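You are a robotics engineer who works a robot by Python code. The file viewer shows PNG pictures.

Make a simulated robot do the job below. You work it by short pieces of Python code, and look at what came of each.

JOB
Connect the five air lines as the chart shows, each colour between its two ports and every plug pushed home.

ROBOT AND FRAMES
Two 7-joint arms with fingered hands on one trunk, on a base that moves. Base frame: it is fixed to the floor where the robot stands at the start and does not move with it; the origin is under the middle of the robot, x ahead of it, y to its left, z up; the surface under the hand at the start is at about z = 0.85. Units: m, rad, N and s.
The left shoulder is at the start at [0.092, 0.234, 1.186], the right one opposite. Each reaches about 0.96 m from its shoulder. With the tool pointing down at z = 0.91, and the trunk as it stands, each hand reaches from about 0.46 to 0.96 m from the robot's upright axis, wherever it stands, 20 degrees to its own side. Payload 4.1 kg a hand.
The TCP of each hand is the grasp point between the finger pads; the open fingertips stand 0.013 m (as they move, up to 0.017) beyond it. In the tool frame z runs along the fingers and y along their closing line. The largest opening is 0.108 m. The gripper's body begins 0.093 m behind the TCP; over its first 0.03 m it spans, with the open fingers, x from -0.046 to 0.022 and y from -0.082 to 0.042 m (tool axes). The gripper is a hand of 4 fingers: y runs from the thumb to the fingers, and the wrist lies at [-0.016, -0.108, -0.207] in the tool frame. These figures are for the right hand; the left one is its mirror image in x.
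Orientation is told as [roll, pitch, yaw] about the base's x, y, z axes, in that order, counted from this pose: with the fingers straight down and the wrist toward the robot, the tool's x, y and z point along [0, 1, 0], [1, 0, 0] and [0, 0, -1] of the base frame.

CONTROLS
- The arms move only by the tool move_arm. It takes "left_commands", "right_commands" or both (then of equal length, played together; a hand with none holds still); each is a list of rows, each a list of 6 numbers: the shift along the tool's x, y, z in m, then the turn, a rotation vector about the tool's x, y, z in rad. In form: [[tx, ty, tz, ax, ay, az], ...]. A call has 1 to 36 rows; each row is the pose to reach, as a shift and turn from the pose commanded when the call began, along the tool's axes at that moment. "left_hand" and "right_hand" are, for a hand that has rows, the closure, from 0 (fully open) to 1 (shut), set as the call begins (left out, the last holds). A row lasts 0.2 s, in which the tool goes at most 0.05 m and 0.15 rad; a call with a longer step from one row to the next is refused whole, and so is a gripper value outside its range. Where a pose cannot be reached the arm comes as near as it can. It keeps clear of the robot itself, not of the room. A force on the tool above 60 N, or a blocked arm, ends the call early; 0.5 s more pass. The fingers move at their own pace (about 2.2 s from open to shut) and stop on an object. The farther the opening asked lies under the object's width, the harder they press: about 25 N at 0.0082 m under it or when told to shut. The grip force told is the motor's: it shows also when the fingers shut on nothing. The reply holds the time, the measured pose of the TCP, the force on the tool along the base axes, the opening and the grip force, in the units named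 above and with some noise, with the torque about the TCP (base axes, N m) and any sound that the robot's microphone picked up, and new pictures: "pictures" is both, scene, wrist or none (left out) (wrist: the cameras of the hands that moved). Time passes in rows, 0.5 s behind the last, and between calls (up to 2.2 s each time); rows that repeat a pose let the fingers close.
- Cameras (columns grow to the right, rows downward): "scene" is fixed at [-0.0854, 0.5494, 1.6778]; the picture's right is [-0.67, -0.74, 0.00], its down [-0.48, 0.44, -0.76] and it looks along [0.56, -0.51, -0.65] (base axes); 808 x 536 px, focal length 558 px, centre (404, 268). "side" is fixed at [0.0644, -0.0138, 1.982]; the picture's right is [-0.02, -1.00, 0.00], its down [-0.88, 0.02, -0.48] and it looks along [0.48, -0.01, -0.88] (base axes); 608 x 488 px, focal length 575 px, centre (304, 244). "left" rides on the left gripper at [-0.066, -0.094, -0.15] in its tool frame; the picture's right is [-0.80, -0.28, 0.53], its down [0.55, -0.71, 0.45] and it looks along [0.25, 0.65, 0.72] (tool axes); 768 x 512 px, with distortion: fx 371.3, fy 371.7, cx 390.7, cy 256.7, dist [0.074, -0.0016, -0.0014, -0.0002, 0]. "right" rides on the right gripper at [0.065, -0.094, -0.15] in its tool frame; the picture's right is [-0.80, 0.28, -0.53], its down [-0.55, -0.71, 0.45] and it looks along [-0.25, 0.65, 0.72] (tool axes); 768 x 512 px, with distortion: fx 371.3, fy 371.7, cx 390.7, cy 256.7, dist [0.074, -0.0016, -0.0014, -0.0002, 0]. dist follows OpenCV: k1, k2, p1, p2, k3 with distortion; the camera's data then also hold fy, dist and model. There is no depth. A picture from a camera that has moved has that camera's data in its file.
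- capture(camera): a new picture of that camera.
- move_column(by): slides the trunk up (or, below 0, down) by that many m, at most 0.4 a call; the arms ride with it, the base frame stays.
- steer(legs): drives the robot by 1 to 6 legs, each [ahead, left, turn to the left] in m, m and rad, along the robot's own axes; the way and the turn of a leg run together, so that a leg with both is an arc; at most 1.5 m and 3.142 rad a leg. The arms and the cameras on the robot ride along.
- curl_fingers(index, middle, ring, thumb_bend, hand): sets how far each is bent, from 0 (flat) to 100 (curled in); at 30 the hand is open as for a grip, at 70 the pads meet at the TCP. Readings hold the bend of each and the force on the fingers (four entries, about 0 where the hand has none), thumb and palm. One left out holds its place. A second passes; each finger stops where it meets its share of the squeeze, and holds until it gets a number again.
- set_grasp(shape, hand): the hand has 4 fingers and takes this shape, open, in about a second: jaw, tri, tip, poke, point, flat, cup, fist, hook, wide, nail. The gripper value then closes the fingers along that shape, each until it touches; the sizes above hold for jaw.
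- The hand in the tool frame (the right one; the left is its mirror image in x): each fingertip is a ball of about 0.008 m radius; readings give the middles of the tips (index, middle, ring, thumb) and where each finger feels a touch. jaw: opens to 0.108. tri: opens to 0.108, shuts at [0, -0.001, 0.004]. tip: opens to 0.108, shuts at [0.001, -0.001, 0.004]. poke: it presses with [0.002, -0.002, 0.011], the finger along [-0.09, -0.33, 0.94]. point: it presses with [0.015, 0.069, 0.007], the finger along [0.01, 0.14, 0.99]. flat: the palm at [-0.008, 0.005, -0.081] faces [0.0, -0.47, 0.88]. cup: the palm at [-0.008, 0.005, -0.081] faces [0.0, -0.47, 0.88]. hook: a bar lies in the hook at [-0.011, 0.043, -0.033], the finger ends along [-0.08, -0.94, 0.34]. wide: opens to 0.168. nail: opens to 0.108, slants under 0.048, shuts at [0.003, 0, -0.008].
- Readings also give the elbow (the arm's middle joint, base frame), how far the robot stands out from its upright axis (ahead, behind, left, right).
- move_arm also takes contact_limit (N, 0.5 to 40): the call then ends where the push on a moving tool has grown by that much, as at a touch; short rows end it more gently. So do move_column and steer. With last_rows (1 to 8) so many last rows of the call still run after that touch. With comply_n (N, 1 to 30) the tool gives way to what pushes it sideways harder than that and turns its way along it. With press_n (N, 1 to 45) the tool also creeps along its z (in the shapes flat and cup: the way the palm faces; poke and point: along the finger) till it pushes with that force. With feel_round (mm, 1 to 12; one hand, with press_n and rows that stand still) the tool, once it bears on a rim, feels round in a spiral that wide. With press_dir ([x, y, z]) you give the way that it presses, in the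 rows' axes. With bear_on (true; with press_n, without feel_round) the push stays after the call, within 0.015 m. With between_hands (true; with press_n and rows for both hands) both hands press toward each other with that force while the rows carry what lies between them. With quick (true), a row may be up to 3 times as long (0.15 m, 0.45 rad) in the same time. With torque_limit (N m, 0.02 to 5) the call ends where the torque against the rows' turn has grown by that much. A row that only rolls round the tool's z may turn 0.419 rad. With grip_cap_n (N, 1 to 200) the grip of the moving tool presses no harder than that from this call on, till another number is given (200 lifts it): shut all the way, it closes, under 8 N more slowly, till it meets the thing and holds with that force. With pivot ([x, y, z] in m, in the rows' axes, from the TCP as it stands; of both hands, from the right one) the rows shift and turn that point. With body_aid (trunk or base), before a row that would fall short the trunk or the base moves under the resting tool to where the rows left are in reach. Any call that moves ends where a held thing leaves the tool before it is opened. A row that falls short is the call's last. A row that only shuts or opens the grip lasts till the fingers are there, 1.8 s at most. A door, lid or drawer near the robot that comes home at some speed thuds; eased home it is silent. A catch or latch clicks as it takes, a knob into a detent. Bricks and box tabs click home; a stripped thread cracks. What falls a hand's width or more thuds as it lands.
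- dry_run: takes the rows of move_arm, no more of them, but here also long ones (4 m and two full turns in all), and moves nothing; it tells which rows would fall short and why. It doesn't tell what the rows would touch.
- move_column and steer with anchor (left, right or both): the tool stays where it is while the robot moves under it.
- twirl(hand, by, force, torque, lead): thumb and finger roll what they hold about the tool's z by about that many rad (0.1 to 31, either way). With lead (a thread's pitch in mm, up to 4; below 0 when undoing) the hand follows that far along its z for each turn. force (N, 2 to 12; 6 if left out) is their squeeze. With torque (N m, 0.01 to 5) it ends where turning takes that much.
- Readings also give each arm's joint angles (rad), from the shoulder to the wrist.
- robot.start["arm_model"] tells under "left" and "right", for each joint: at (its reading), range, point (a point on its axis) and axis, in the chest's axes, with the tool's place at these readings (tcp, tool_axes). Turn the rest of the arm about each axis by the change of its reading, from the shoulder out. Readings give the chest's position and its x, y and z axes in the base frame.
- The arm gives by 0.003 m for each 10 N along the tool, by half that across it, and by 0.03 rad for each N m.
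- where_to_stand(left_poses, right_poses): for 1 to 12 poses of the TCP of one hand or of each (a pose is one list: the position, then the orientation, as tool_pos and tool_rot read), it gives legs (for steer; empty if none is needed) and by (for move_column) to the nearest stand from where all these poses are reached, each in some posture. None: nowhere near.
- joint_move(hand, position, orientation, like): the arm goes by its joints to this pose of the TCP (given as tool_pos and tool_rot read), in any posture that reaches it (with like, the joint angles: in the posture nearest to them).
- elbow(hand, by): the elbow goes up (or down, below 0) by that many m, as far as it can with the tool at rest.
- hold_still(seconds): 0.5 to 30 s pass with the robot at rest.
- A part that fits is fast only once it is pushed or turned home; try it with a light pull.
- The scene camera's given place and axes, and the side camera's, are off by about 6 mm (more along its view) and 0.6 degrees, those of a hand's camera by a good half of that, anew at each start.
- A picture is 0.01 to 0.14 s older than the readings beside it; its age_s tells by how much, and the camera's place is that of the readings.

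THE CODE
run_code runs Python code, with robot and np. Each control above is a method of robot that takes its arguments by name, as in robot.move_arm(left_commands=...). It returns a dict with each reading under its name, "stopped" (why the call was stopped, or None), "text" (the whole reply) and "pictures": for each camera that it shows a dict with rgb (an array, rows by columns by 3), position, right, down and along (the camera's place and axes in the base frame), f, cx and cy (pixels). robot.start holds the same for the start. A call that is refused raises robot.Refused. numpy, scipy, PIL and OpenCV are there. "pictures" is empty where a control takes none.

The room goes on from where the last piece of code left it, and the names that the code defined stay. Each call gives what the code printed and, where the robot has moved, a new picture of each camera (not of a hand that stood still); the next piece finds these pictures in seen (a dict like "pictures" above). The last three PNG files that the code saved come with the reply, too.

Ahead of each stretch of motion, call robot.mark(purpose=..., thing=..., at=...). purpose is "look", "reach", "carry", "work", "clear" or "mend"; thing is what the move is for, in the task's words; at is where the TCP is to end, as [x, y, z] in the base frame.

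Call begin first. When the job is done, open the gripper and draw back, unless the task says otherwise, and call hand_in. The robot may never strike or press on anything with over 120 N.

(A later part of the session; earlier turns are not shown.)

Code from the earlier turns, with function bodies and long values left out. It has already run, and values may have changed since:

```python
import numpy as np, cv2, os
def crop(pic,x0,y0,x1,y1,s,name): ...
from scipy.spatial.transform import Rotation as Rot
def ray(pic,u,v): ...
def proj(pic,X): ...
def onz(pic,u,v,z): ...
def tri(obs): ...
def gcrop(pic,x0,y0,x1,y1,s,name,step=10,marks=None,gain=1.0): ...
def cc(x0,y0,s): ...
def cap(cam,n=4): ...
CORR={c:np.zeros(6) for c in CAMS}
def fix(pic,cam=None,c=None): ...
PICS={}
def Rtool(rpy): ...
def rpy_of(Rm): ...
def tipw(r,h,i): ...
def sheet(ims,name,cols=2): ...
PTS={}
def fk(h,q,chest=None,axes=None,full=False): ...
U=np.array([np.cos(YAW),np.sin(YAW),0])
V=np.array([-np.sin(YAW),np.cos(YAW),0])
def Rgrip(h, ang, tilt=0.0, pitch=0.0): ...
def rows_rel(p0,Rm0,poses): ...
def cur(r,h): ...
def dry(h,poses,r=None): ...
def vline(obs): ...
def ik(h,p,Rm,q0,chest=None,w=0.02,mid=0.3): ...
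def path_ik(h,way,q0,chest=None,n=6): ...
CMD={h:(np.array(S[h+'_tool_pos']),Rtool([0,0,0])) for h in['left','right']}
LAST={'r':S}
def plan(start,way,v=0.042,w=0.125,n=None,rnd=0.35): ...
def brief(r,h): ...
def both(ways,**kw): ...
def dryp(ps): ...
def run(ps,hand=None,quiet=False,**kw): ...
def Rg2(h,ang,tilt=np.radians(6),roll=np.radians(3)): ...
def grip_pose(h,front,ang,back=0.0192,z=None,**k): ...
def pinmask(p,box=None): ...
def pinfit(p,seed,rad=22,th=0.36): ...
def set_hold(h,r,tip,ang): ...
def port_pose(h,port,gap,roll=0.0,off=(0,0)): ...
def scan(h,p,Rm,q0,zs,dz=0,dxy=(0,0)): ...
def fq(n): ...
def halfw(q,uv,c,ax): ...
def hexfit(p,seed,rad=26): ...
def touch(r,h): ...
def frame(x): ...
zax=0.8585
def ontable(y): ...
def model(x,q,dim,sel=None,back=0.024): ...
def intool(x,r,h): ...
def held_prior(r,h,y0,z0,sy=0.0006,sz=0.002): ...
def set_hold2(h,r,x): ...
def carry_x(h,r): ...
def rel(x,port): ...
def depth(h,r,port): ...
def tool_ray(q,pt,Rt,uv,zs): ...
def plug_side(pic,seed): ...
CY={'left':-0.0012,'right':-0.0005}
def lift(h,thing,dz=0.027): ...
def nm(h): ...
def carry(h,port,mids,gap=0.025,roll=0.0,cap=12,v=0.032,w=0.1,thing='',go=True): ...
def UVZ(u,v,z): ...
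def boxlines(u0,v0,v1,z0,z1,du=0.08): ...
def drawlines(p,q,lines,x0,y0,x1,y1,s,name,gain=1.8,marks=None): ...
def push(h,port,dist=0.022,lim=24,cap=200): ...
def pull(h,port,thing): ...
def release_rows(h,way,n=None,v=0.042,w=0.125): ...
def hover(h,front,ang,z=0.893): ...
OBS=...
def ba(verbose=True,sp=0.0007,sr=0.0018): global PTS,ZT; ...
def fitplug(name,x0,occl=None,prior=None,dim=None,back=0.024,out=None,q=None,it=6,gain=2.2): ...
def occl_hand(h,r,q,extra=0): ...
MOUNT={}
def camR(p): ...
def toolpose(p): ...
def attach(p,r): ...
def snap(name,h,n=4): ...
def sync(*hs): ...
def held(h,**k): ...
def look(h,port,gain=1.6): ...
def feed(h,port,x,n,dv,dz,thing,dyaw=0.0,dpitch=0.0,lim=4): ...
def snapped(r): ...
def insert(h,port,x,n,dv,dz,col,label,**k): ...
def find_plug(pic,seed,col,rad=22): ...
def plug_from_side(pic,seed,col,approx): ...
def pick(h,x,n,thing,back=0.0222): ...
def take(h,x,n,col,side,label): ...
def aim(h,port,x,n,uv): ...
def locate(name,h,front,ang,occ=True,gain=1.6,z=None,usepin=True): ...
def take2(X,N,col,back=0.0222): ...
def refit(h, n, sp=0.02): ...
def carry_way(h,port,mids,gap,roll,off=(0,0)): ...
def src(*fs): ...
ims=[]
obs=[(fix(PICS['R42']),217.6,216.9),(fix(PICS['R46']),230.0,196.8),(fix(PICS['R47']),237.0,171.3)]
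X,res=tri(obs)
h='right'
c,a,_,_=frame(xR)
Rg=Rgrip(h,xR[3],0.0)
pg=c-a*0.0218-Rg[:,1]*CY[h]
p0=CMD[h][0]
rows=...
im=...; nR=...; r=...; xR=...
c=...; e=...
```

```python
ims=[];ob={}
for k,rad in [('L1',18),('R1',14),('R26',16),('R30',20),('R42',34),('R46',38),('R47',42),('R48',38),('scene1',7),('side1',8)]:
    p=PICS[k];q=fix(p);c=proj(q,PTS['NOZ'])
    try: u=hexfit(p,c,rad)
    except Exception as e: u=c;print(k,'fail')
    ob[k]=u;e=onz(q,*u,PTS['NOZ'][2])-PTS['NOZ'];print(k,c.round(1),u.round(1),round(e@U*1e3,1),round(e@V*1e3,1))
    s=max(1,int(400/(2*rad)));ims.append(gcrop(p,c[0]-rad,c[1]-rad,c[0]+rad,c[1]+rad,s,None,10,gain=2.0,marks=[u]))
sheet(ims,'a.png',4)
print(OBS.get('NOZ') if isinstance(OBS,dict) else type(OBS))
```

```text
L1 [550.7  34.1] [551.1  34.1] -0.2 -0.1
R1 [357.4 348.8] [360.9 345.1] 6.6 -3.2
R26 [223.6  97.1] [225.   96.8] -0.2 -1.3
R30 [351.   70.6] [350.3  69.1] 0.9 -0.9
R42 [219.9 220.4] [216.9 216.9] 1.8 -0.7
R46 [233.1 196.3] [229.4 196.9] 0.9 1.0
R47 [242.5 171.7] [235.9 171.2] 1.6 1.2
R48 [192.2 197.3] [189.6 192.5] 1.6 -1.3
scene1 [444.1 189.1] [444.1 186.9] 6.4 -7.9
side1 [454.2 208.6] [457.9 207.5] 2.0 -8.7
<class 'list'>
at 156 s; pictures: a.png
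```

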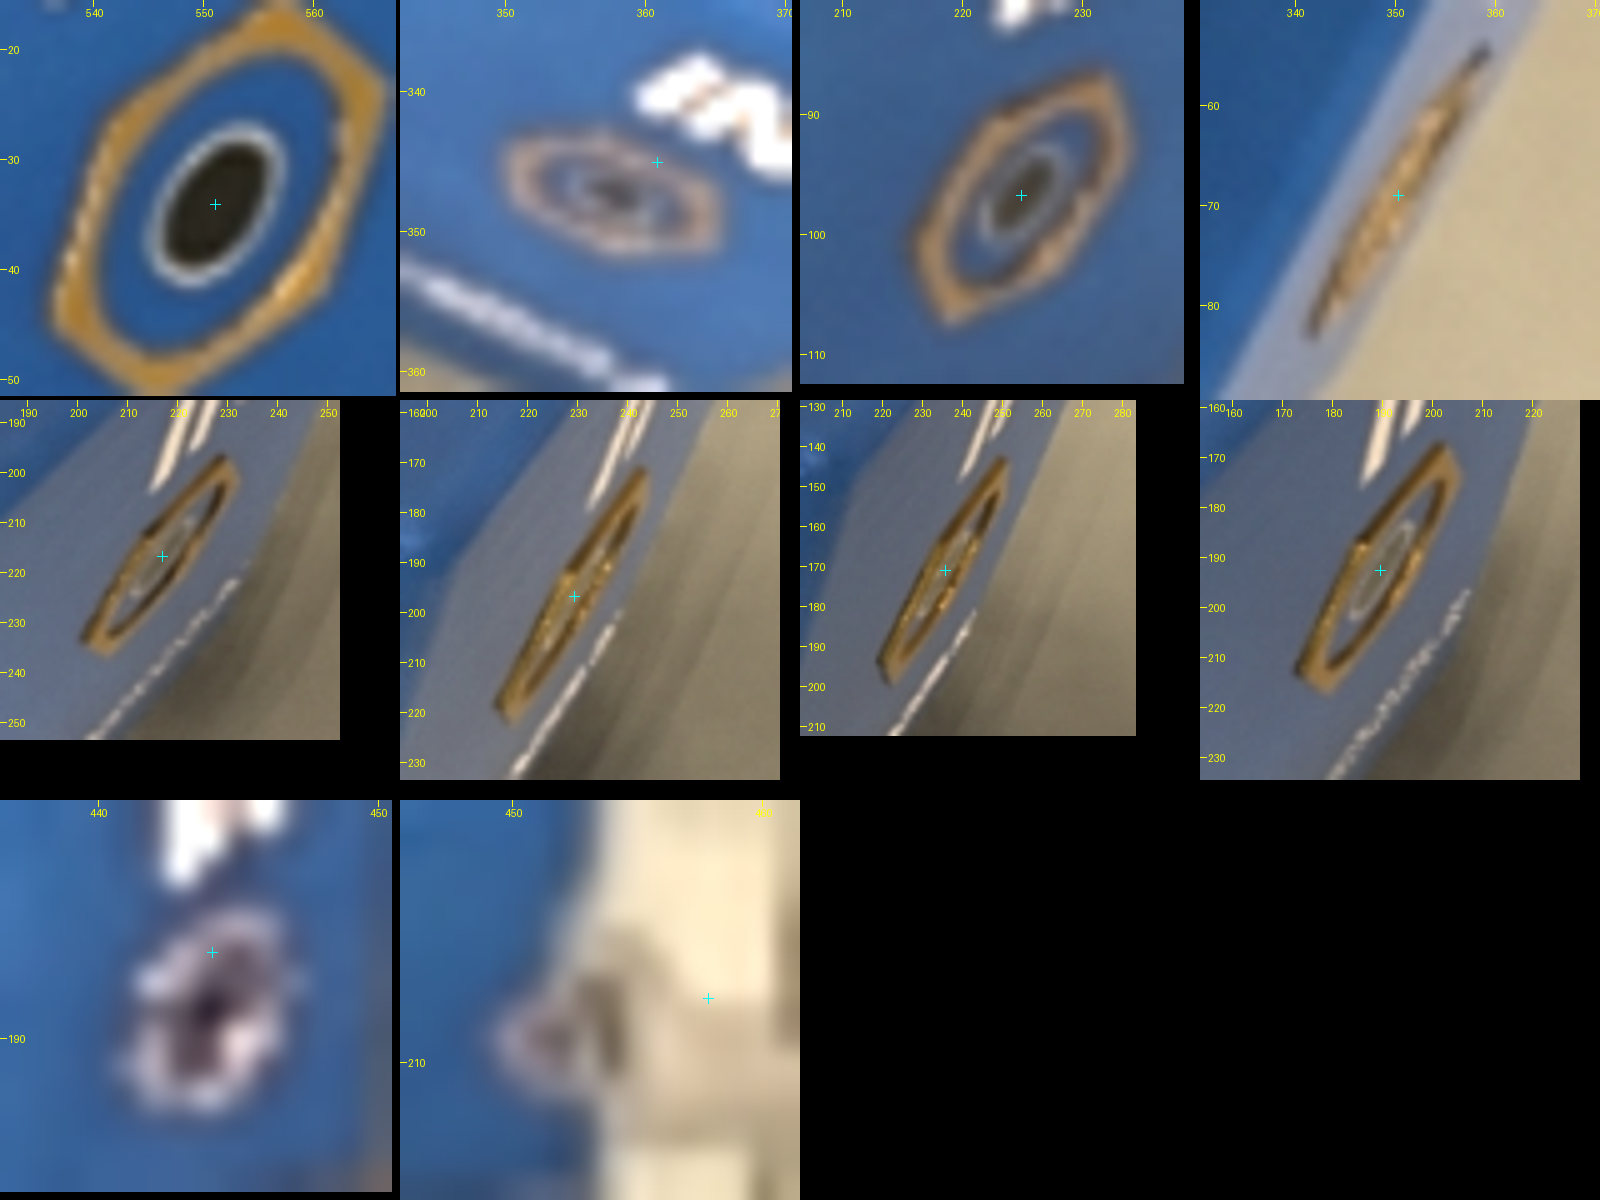

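```python
ob['R1']=np.array([357.8,347.5])
for ks in (['L1','R1','R26','R30','R42','R46','R47','R48'],['R1','R26','R30','R42','R46','R47','R48'],['R26','R30','R42','R46','R47','R48']):
    X,res=tri([(fix(PICS[k]),*ob[k]) for k in ks]);e=X-PTS['NOZ'];print(X,res,(np.array([e@U,e@V,e[2]])*1e3).round(1))
for k in ['R42','R43','R44','R46','R47','R48']:
    p=PICS[k];print(k,toolpose(p)[0],p['r']['right_tool_pos'],p['r_raw']['right_tool_pos'],p['spread'])
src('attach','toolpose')
```

```text
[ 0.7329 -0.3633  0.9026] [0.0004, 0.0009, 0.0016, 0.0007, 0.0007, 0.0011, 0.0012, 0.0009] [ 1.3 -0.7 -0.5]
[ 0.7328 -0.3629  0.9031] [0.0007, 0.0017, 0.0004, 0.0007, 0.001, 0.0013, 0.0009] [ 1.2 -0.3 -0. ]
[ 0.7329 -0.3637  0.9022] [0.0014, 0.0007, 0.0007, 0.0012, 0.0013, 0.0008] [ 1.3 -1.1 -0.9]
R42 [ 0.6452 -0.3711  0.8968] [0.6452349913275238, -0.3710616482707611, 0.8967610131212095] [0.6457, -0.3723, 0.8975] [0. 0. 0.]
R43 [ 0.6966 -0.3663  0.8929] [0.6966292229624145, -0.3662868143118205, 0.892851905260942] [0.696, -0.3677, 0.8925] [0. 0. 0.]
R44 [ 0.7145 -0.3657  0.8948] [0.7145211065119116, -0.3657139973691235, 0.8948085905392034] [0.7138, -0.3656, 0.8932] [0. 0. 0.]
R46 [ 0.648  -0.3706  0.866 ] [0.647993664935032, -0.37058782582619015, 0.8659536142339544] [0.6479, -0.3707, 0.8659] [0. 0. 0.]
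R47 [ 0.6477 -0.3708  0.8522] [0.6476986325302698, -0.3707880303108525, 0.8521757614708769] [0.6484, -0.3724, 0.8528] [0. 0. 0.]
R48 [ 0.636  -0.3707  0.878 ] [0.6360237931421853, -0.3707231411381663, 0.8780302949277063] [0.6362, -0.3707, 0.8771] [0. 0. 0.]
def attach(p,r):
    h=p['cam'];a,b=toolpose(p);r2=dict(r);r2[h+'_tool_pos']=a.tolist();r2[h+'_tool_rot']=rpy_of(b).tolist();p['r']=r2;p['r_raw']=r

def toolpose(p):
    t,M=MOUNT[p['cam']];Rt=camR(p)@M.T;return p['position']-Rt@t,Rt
at 156 s; pictures: none, as the robot has not moved
```

```python
PTS['NOZ']=np.array([0.7329,-0.3631,0.9029])
def fuse(h,p,usecmd=True):
    # put the picture at the mean of the commanded pose and the two readings
    L=[toolpose(p),cur(p['r_raw'],h)]+([CMD[h]] if usecmd else [])
    a=np.mean([l[0] for l in L],0);b=Rot.from_matrix(np.array([l[1] for l in L[:2]])).mean().as_matrix()
    print('poses mm',[((l[0]-a)*1e3).round(1).tolist() for l in L])
    t,M=MOUNT[h];Rc=b@M;p['position']=a+b@t;p['right'],p['down'],p['along']=Rc.T;attach(p,p['r_raw'])
def look(h,port,gain=1.6,usecmd=True):
    n=nm(h);p=snap(n,h,6);fuse(h,p,usecmd);x,im,n=held(h,name=n,x0=carry_x(h,p['r']),gain=gain,sp=0.04);rel(x,port)
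    q=fix(p);c=proj(q,PTS[port])
    im2=gcrop(p,c[0]-55,c[1]-38,c[0]+55,c[1]+38,7,None,10,gain=gain+0.4,marks=[c]);sheet([im,im2],'a.png');print('port predicted',c)
    return x,n
h='right';sync(h)
pf,Rf=port_pose(h,'NOZ',0.042,0.0)
ps=both({h:[(pf,Rf)]},v=0.009,w=0.04)
robot.mark(purpose='carry',thing='yellow air line plug to BLOW NOZZLE IN',at=pf.tolist())
r=run(ps,hand={h:1.0},grip_cap_n=13);print(len(ps[h]),touch(r,h))
xR,nR=look(h,'NOZ')
```

```text
right t 157.7 pos [ 0.6561 -0.3719  0.8961] rpy [ -1.6   0.  -85.9] err mm [ 0.3 -0.4  0.3] rot err [ 0.02 -0.03 -0.17] F [0.5, 0.2, 0.7] T [0.0, 0.04, -0.01] w 0.0092 g 13.2
   q [1.642, 1.0, -1.895, 1.391, -1.752, 1.511, -0.934] elbow [0.4053, -0.4431, 1.2704] ff [12.5, 0.0, 0.0, 0.1, 12.5, 0.1]
   tips [[0.0024, 0.0127, -0.0076], [-0.0087, -0.0018, -0.0628], [-0.027, -0.0046, -0.071], [0.0, -0.0124, -0.0095]] stopped: None
    ["right joints allow a turn about the tool's z of: [4.363, -1.571]"]
5 [[0.0026, 0.0074, -0.0074], None, None, [0.002, -0.0074, -0.0089]]
poses mm [[0.0, 0.9, -0.2], [0.2, -0.7, 0.3], [-0.2, -0.3, -0.1]]
R49 front [ 0.6774 -0.3677  0.9037] yaw/pitch/roll [4.9 0.9 0.4] sd [0.2 0.5 0.8] [0.8 1.1 1.2] n 90 rms 0.41 z0 -0.0082
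in tool (array([ 0.0214, -0.002 , -0.0084]), array([ 0.999 , -0.0136, -0.0433]), array([ 0.002 , -0.0017, -0.0076]), np.float64(0.019460716846484125))
tip-port U,V,Z mm [-41.7   0.1   1. ] yaw err 0.1 pitch 0.9
port predicted [241.0335 231.7125]
at 158 s; pictures: scene, right, side, a.png
```

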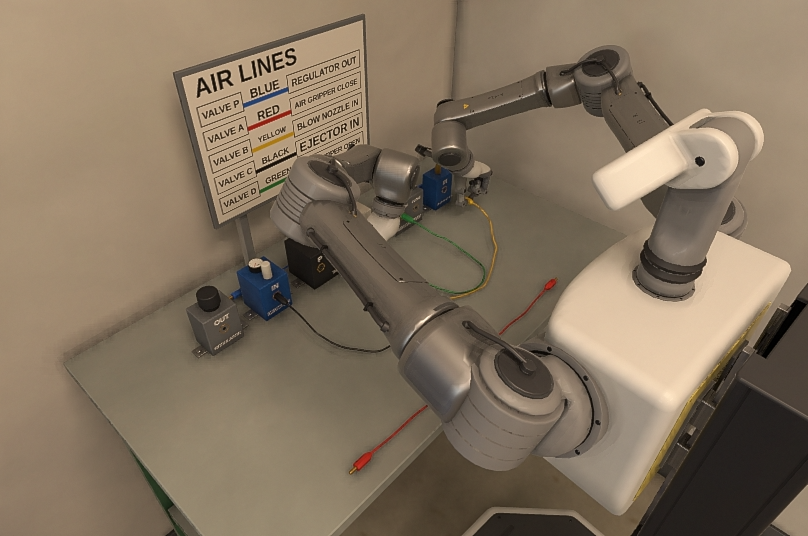

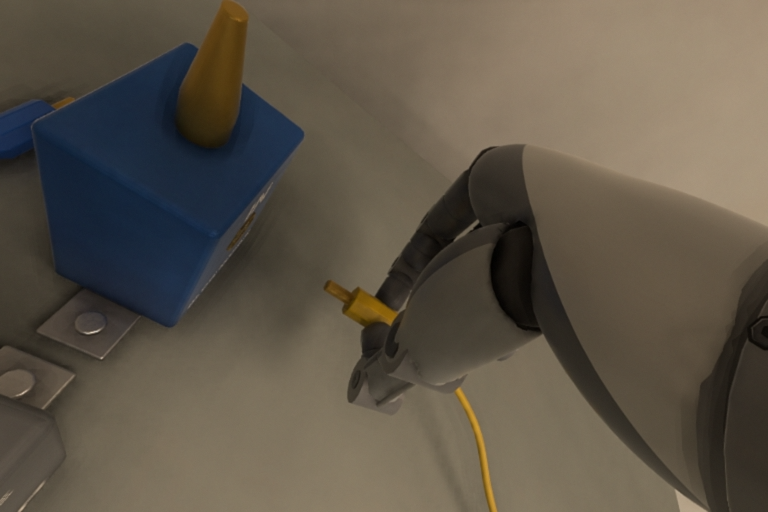

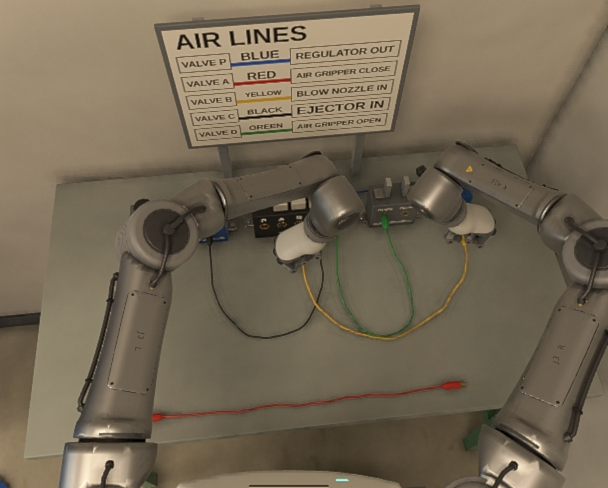

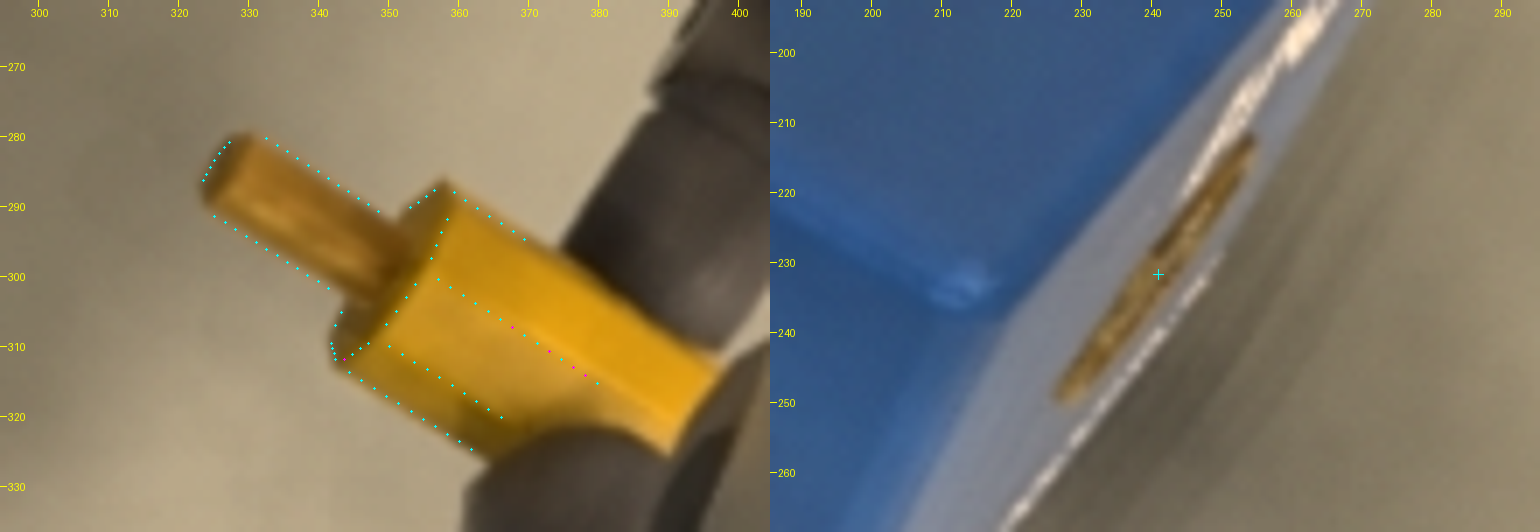

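```python
h='right';dv,dz=aim(h,'NOZ',xR,nR,(240.7,230.7))
r,o=feed(h,'NOZ',xR,nR,dv+0.0003,dz+0.0005,'yellow air line plug into BLOW NOZZLE IN')
n1=nm(h);p=snap(n1,h);depth(h,p['r'],'NOZ')
sheet([gcrop(PICS['R43'],310,240,470,370,5,None,20,gain=1.9),gcrop(p,310,240,470,370,5,None,20,gain=1.9)],'a.png')
```

```text
port seen-model U,V mm 0.3 -0.3  move V,Z mm -0.5 -1.0
hold tip [ 0.0354 -0.0022 -0.0091] ax [ 0.999  -0.0136 -0.0433]
right t 161.3 pos [ 0.7027 -0.3678  0.8947] rpy [ -1.6  -0.1 -85.8] err mm [0. 0. 0.] rot err [-0.09  0.01  0.08] F [1.0, 0.5, -0.5] T [-0.02, -0.03, 0.04] w 0.0092 g 13.3
   q [1.618, 0.906, -1.871, 1.178, -1.738, 1.499, -1.051] elbow [0.4214, -0.4137, 1.2509] ff [12.0, 0.1, 0.1, 0.0, 13.0, 0.1]
   tips [[0.0024, 0.0127, -0.0076], [-0.0087, -0.0018, -0.0628], [-0.027, -0.0046, -0.071], [0.0, -0.0124, -0.0095]] stopped: stopped in row 16 (right hand): the force on the tool changed by as much as was asked; the commanded pose now lies on the row's line, as far along as the tool got
    ["right joints allow a turn about the tool's z of: [1.047, -1.571]", "stopped in row 16 (right hand): the force on the tool changed by as much as was asked; the commanded pose now lies on the row's line, as far along as the tool got"]
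   tip-port U,V,Z mm [ 5.2 -0.3 -0.1] F(U,V,Z) [ 1.   0.4 -0.5] touch [[0.002, 0.0066, -0.0081], None, None, [0.0023, -0.0071, -0.0087]]
   tip-port U,V,Z mm [6.1 0.9 0.6] F(U,V,Z) [ 1.   0.4 -0.5] touch [[0.002, 0.0066, -0.0081], None, None, [0.0023, -0.0071, -0.0087]]
at 161 s; pictures: scene, right, side, a.png
```

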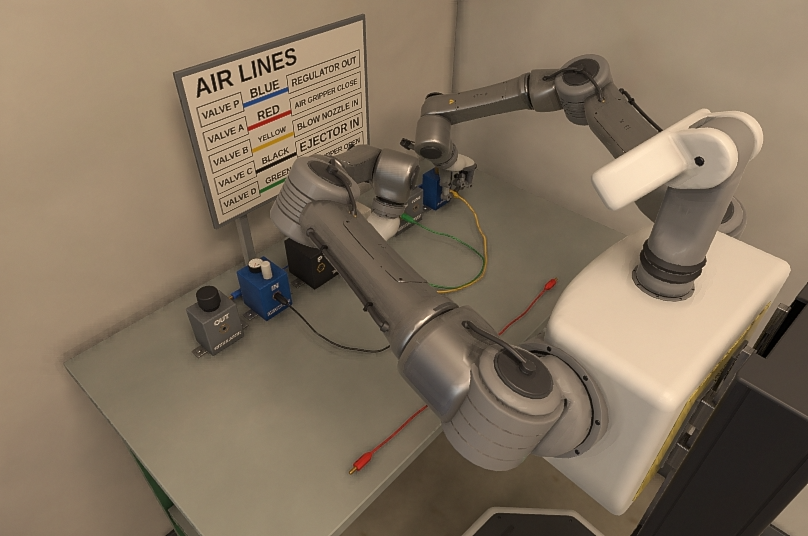

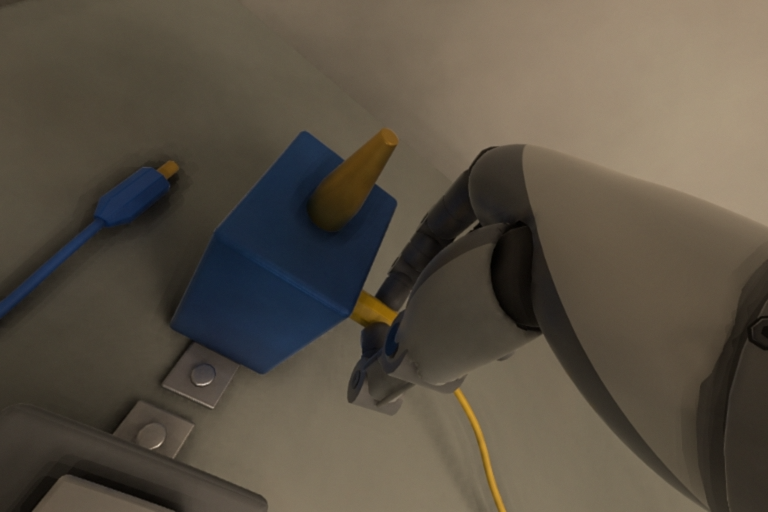

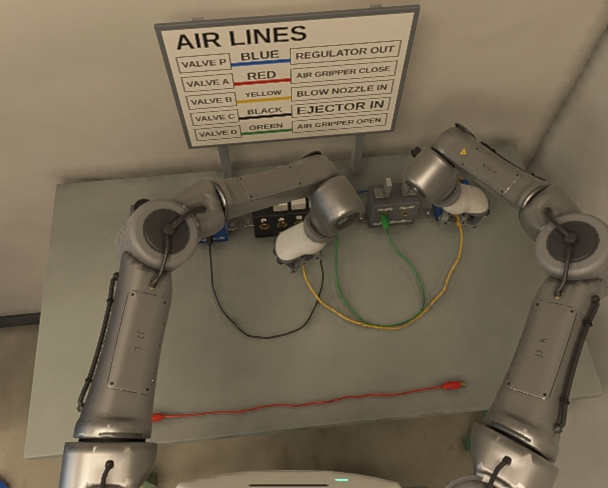

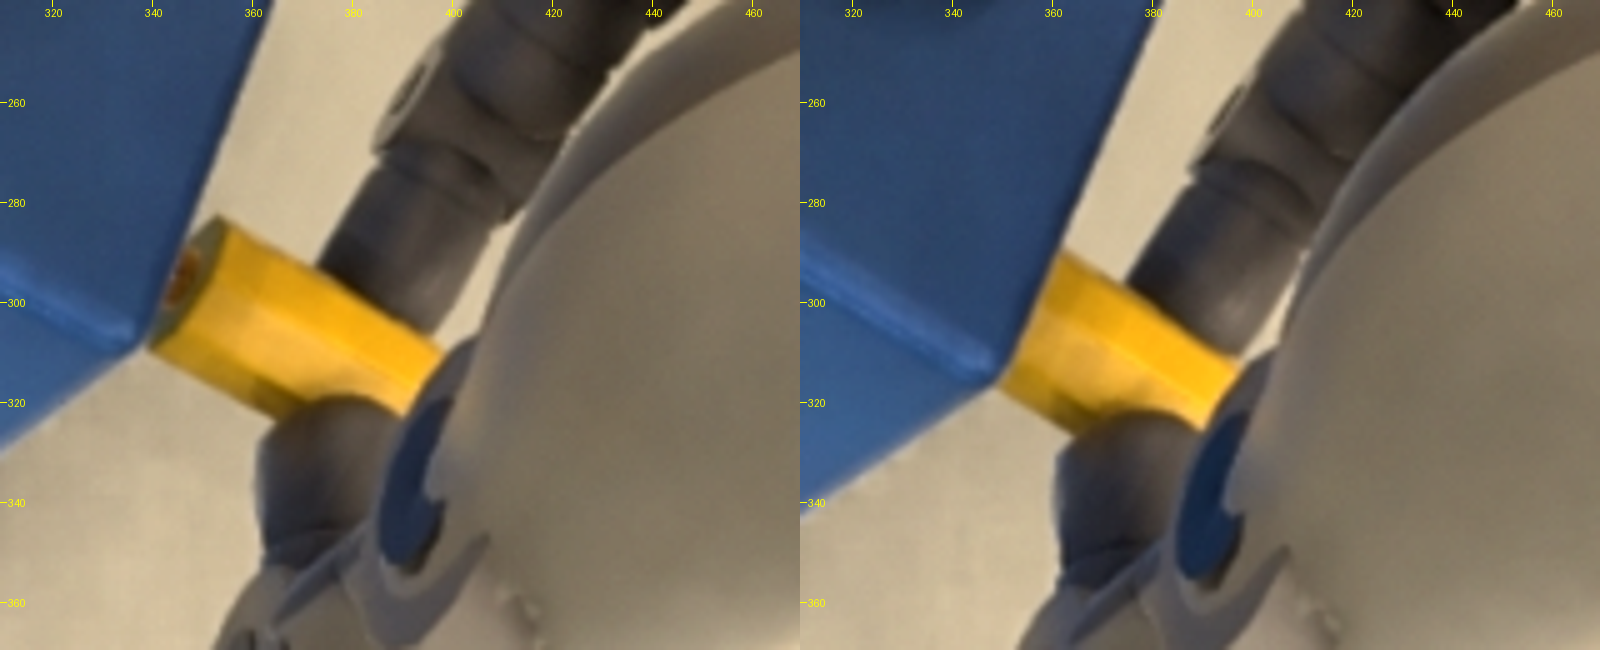

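```python
h='right'
robot.mark(purpose='work',thing='push the yellow plug home in BLOW NOZZLE IN',at=(CMD[h][0]+U*0.009).tolist())
r,o=push(h,'NOZ',dist=0.018);print([l for l in r['text'].split('\n') if 'heard' in l])
if snapped(r): r=pull(h,'NOZ','the yellow plug in BLOW NOZZLE IN');print('SNAPPED')
n2=nm(h);p=snap(n2,h);gcrop(p,310,240,470,370,5,'a.png',20,gain=1.9)
```

```text
right t 164.1 pos [ 0.7127 -0.3677  0.895 ] rpy [ -1.5  -0.2 -85.9] err mm [0. 0. 0.] rot err [-0.06 -0.12 -0.13] F [-10.6, 0.9, 1.9] T [-0.02, -0.09, -0.04] w 0.0086 g 24.6
   q [1.609, 0.876, -1.866, 1.115, -1.735, 1.499, -1.082] elbow [0.4311, -0.4057, 1.2463] ff [21.4, 0.1, 0.1, 0.0, 23.7, 0.0]
   tips [[0.0033, 0.0109, -0.0083], [-0.0087, -0.0018, -0.0628], [-0.027, -0.0046, -0.071], [0.0015, -0.0119, -0.009]] stopped: stopped in row 10 (right hand): the force on the tool changed by as much as was asked; the commanded pose now lies on the row's line, as far along as the tool got
    ["right joints allow a turn about the tool's z of: [1.047, -1.571]", 'heard: snap', "stopped in row 10 (right hand): the force on the tool changed by as much as was asked; the commanded pose now lies on the row's line, as far along as the tool got"]
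   tip-port U,V,Z mm [15.2 -1.2  0.2] F(U,V,Z) [-10.5   1.8   1.9] touch [[0.0026, 0.0067, -0.0088], None, None, [0.0016, -0.0072, -0.0087]]
['heard: snap']
   tip-port U,V,Z mm [14.2  0.2  0.5] F(U,V,Z) [6.8 0.2 0.4] touch [[0.003, 0.0072, -0.0081], None, None, [0.0025, -0.0071, -0.0089]]
None []
SNAPPED
at 165 s; pictures: scene, right, side, a.png
```

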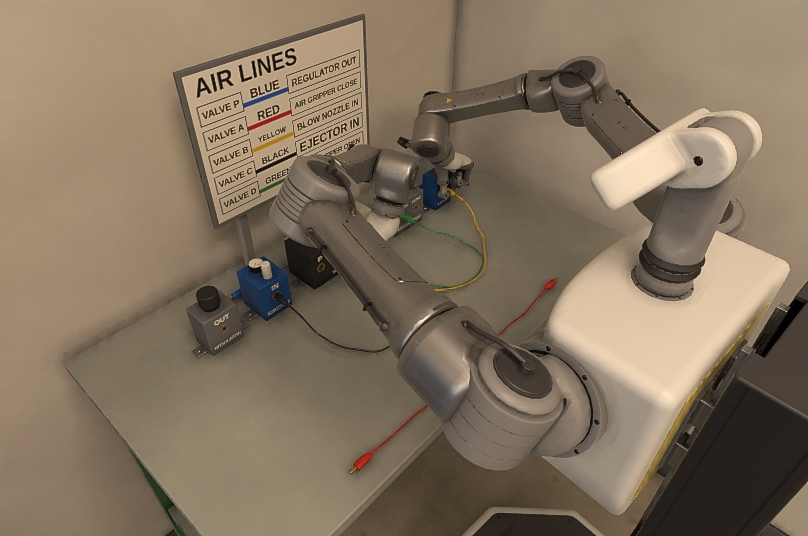

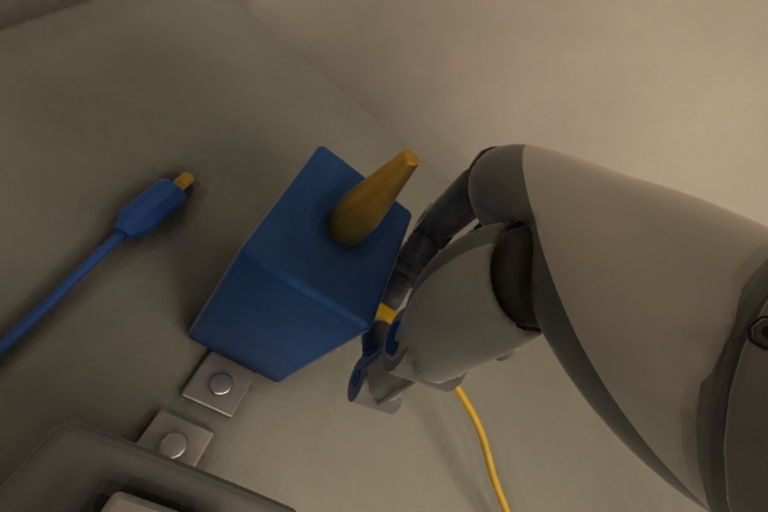

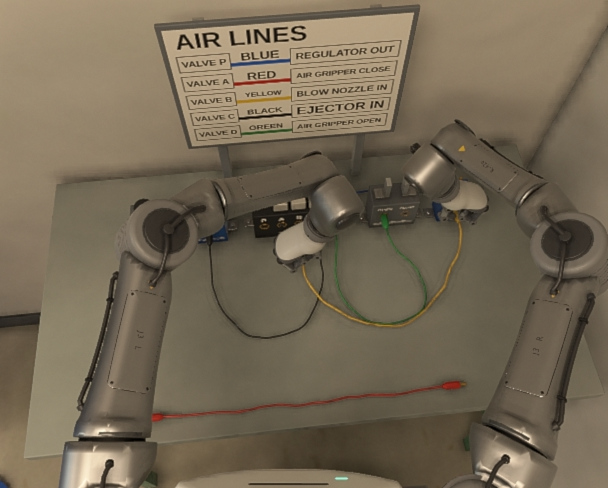

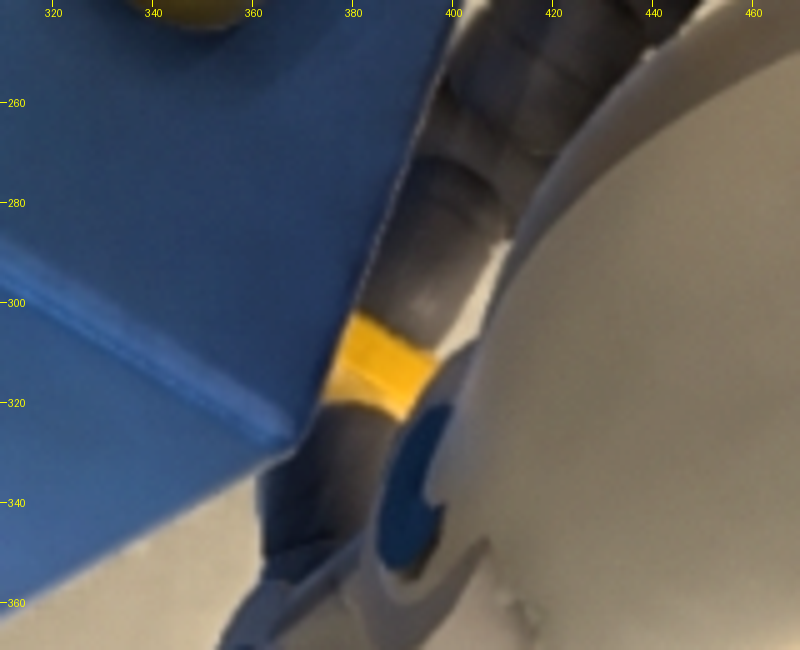

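```python
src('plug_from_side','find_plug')
d,_=cap('side',8);PICS['side5']=d
frRR,anRR=plug_from_side(d,(452,385),'red',np.radians(-85));print(frRR,np.degrees(anRR))
pH,RH=hover('right',frRR,anRR)
p0,Rs=CMD['right'];rv=Rot.from_matrix(RH@Rs.T).as_rotvec();print(np.degrees(rv))
way=[(np.array([0.66,-0.372,0.955]),Rot.from_rotvec(rv*0.1).as_matrix()@Rs),(np.r_[pH[:2]+[0.06,-0.01],0.945],Rot.from_rotvec(rv*0.88).as_matrix()@Rs),(pH,RH)]
rowsR=release_rows('right',way);print(len(rowsR),dryp({'right':rowsR}))
gcrop(d,420,360,490,410,10,'a.png',10,marks=[proj(fix(d),np.r_[frRR[:2],zax])])
```

```text
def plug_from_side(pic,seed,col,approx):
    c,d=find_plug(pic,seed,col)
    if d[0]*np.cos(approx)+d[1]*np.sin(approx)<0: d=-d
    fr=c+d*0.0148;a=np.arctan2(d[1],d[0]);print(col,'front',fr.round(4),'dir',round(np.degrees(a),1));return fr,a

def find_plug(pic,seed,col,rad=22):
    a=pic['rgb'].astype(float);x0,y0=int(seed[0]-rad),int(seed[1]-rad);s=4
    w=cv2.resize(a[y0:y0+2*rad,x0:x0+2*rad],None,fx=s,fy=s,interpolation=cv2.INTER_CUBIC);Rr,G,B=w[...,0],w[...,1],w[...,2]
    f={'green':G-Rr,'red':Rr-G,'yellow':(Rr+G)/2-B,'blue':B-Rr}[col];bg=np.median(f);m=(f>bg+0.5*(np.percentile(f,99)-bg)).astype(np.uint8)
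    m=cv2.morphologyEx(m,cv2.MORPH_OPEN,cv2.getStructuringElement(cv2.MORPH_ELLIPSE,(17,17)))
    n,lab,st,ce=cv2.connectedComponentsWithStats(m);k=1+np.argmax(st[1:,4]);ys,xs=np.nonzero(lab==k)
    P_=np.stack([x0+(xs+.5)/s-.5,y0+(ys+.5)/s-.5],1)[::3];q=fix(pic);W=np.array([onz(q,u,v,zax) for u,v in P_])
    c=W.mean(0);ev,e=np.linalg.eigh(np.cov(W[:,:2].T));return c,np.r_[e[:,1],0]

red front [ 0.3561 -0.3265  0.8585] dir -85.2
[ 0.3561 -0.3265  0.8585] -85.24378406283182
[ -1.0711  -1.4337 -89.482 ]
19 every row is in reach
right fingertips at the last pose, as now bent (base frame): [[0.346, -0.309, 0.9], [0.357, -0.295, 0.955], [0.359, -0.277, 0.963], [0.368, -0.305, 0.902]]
at 165 s; pictures: scene, side, a.png
```

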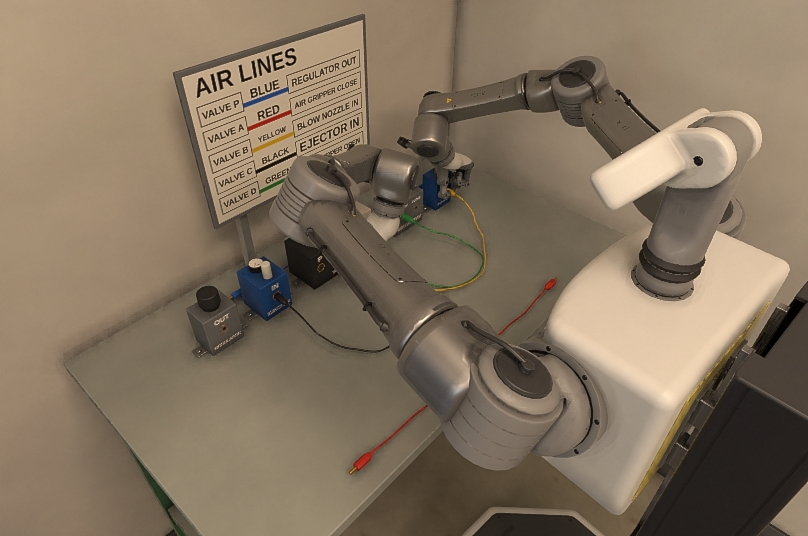

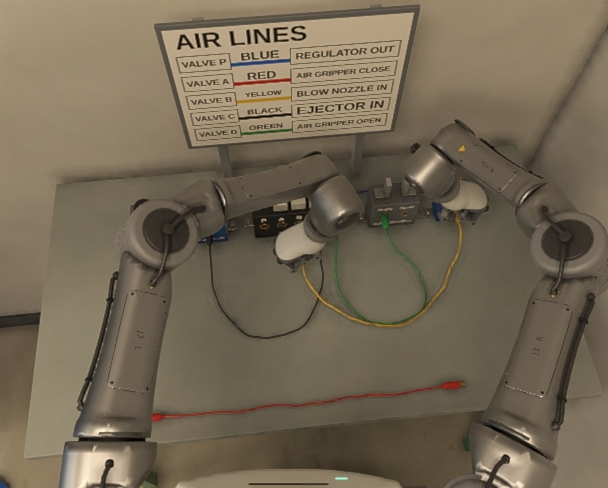

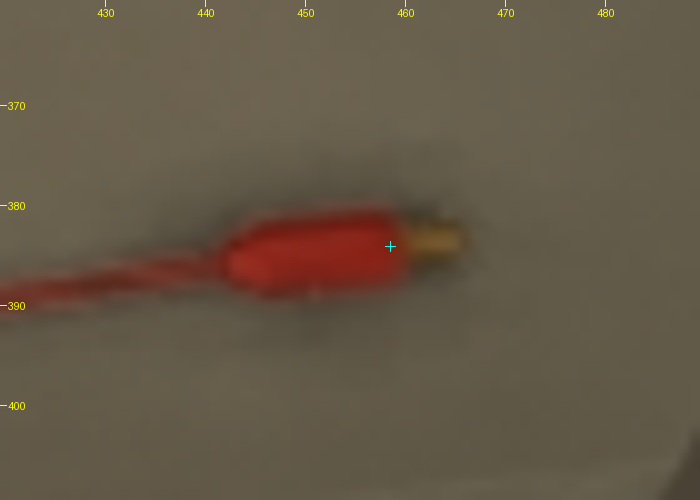

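```python
robot.mark(purpose='clear',thing='yellow plug in BLOW NOZZLE IN',at=rowsR[5][0].tolist())
robot.mark(purpose='reach',thing='red air line, right plug',at=pH.tolist())
r=run({'right':rowsR},hand={'right':0.77})
nR=nm('right');p=snap(nR,'right');fuse('right',p)
xR,im=locate(nR,'right',frRR,anRR,usepin=False);im.save('b.png')
xL,nL=look('left','B',usecmd=False)
```

```text
right t 169.7 pos [ 0.3566 -0.304   0.8937] rpy [   0.1    0.2 -175.3] err mm [2.3 0.4 0.7] rot err [-0.04 -0.23 -0.08] F [0.6, 0.5, 0.0] T [-0.01, 0.02, -0.03] w 0.0242 g 0.0
   q [1.496, 1.318, -1.876, 2.044, -1.122, 1.449, 0.738] elbow [0.3186, -0.5353, 1.2567] ff [0.0, 0.0, 0.0, 0.1, 0.0, 0.1]
   tips [[0.002, 0.02, -0.0076], [-0.0098, -0.0047, -0.0506], [-0.0269, -0.008, -0.06], [-0.0003, -0.0198, -0.0097]] stopped: None
    ["right joints allow a turn about the tool's z of: [2.094, -1.745]"]
poses mm [[-0.6, 0.6, -0.0], [1.4, -0.1, 0.4], [-0.9, -0.5, -0.3]]
R52 front [ 0.3556 -0.3278  0.8585] yaw/pitch/roll [-85.   -0.    1.5] sd [0.1 0.1 0.1] [0.4 0.2 1.1] n 120 rms 0.53
in tool (array([0.0239, 0.0016, 0.0348]), array([ 1.    , -0.0052,  0.0008]))
poses mm [[0.5, -0.3, -0.2], [-0.5, 0.3, 0.2]]
L53 front [ 0.6389 -0.0261  0.8989] yaw/pitch/roll [ 2.2  0.9 -3.5] sd [0.3 0.3 0.9] [0.6 1.2 1.2] n 85 rms 0.43 z0 -0.0033
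in tool (array([-0.023 , -0.0032, -0.0043]), array([-0.9959, -0.0904, -0.0056]), array([-0.002 , -0.0013, -0.0042]), np.float64(0.02112507895709136))
tip-port U,V,Z mm [-50.2  -0.7  -3.9] yaw err -2.7 pitch 0.9
port predicted [572.3833 237.348 ]
at 170 s; pictures: scene, right, side, b.png, a.png
```

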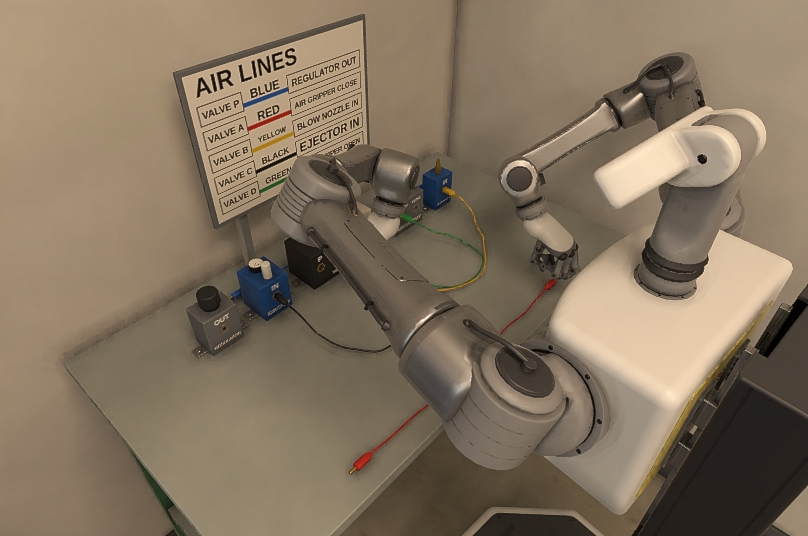

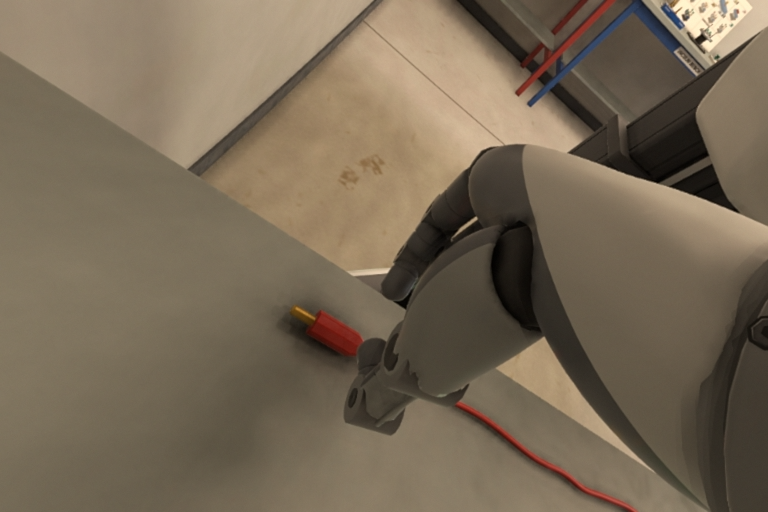

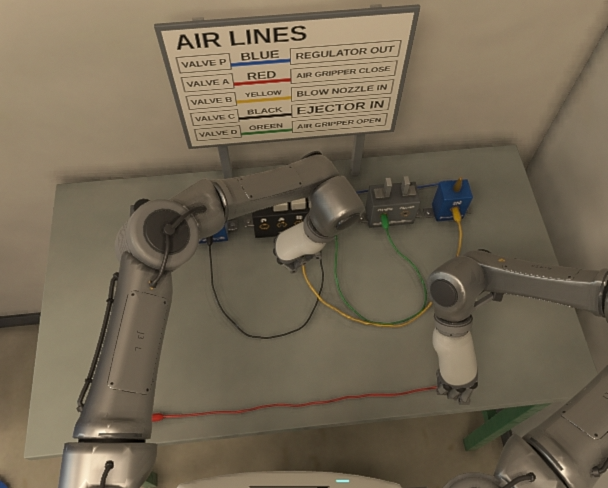

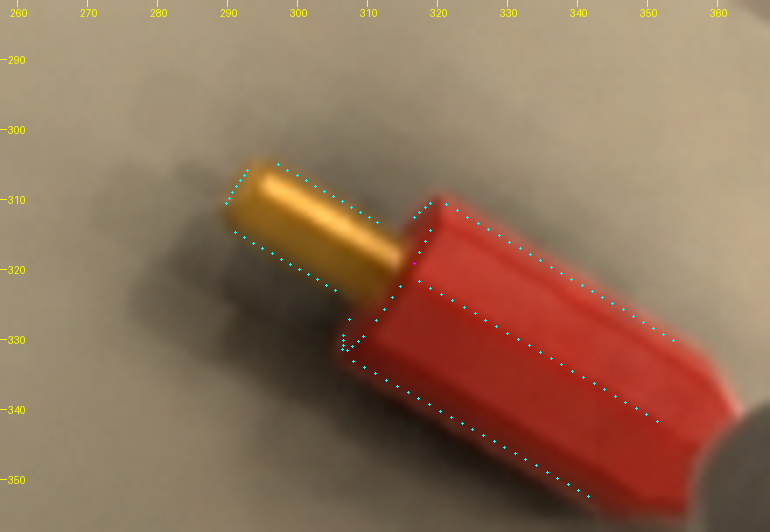

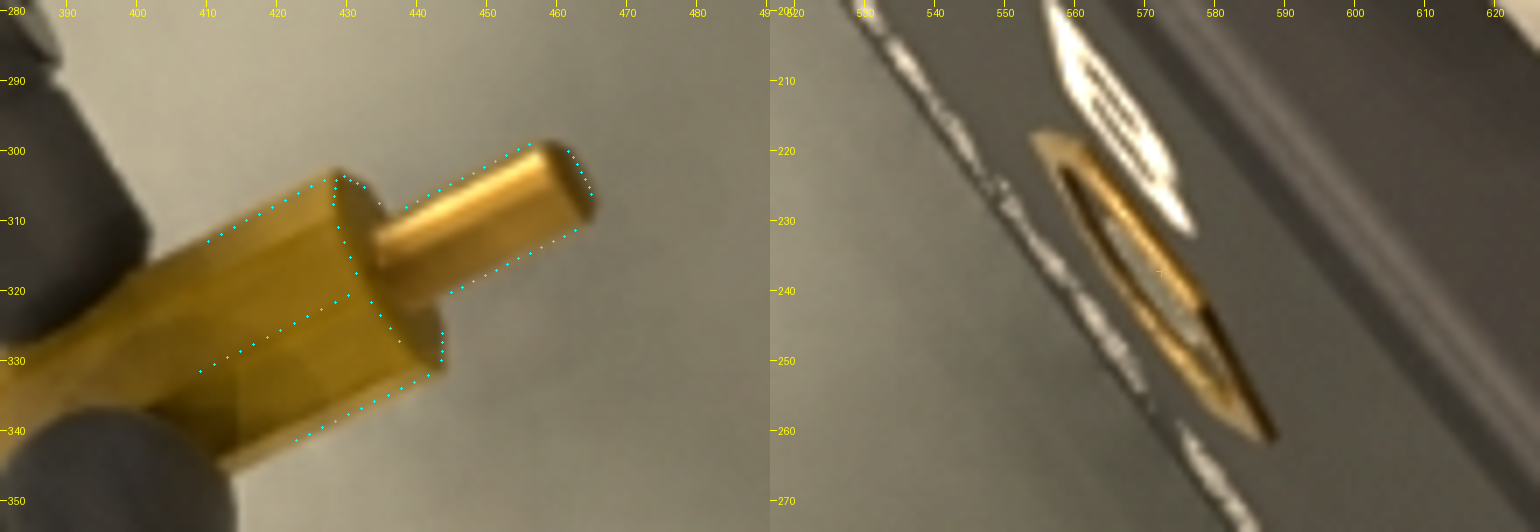

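```python
h='left';print(touch(LAST['r'],h),LAST['r']['left_width'],LAST['r']['left_fingertips'])
dv,dz=aim(h,'B',xL,nL,(570.8,238.8))
r,o=feed(h,'B',xL,nL,dv-0.0001,dz+0.0004,'yellow air line plug into VALVE B',dyaw=np.radians(2.3),dpitch=np.radians(-0.5))
n1=nm(h);p=snap(n1,h);depth(h,p['r'],'B')
gcrop(p,350,250,510,380,7,'a.png',20,gain=1.9)
```

```text
[[-0.0017, 0.006, -0.0055], None, None, [0.0007, -0.0064, -0.0028]] 0.0062 [[-0.0034, 0.0111, -0.0077], [0.0095, -0.0033, -0.0628], [0.0267, -0.0042, -0.0707], [-0.0021, -0.0127, -0.0084]]
port seen-model U,V mm -0.8 -0.2  move V,Z mm 0.5 3.9
hold tip [-0.037  -0.0045 -0.0044] ax [-0.9959 -0.0904 -0.0056]
left t 173.6 pos [ 0.6719 -0.0234  0.8992] rpy [ 0.7 12.8 99.5] err mm [0. 0. 0.] rot err [ 0.06 -0.35 -0.16] F [0.0, -0.1, -0.1] T [0.0, -0.01, 0.01] w 0.0064 g 13.2
   q [1.723, 0.248, -1.819, 0.82, -1.306, 1.625, -0.578] elbow [0.4698, 0.1718, 1.2261] ff [12.0, 0.0, 0.0, 0.0, 10.9, 0.1]
   tips [[-0.0034, 0.0111, -0.0077], [0.0095, -0.0033, -0.0628], [0.0267, -0.0042, -0.0707], [-0.0021, -0.0127, -0.0084]] stopped: stopped in row 17 (left hand): the force on the tool changed by as much as was asked; the commanded pose now lies on the row's line, as far along as the tool got
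    ["left joints allow a turn about the tool's z of: [2.269, -0.698]", "stopped in row 17 (left hand): the force on the tool changed by as much as was asked; the commanded pose now lies on the row's line, as far along as the tool got"]
   tip-port U,V,Z mm [ 6.1 -0.7  1. ] F(U,V,Z) [-0.  -0.1 -0.1] touch [[-0.0013, 0.0062, -0.0047], None, None, [0.0007, -0.0066, -0.0029]]
   tip-port U,V,Z mm [ 5.2 -1.1  1.9] F(U,V,Z) [-0.  -0.1 -0.1] touch [[-0.0013, 0.0062, -0.0047], None, None, [0.0007, -0.0066, -0.0029]]
at 174 s; pictures: scene, left, side, a.png
```

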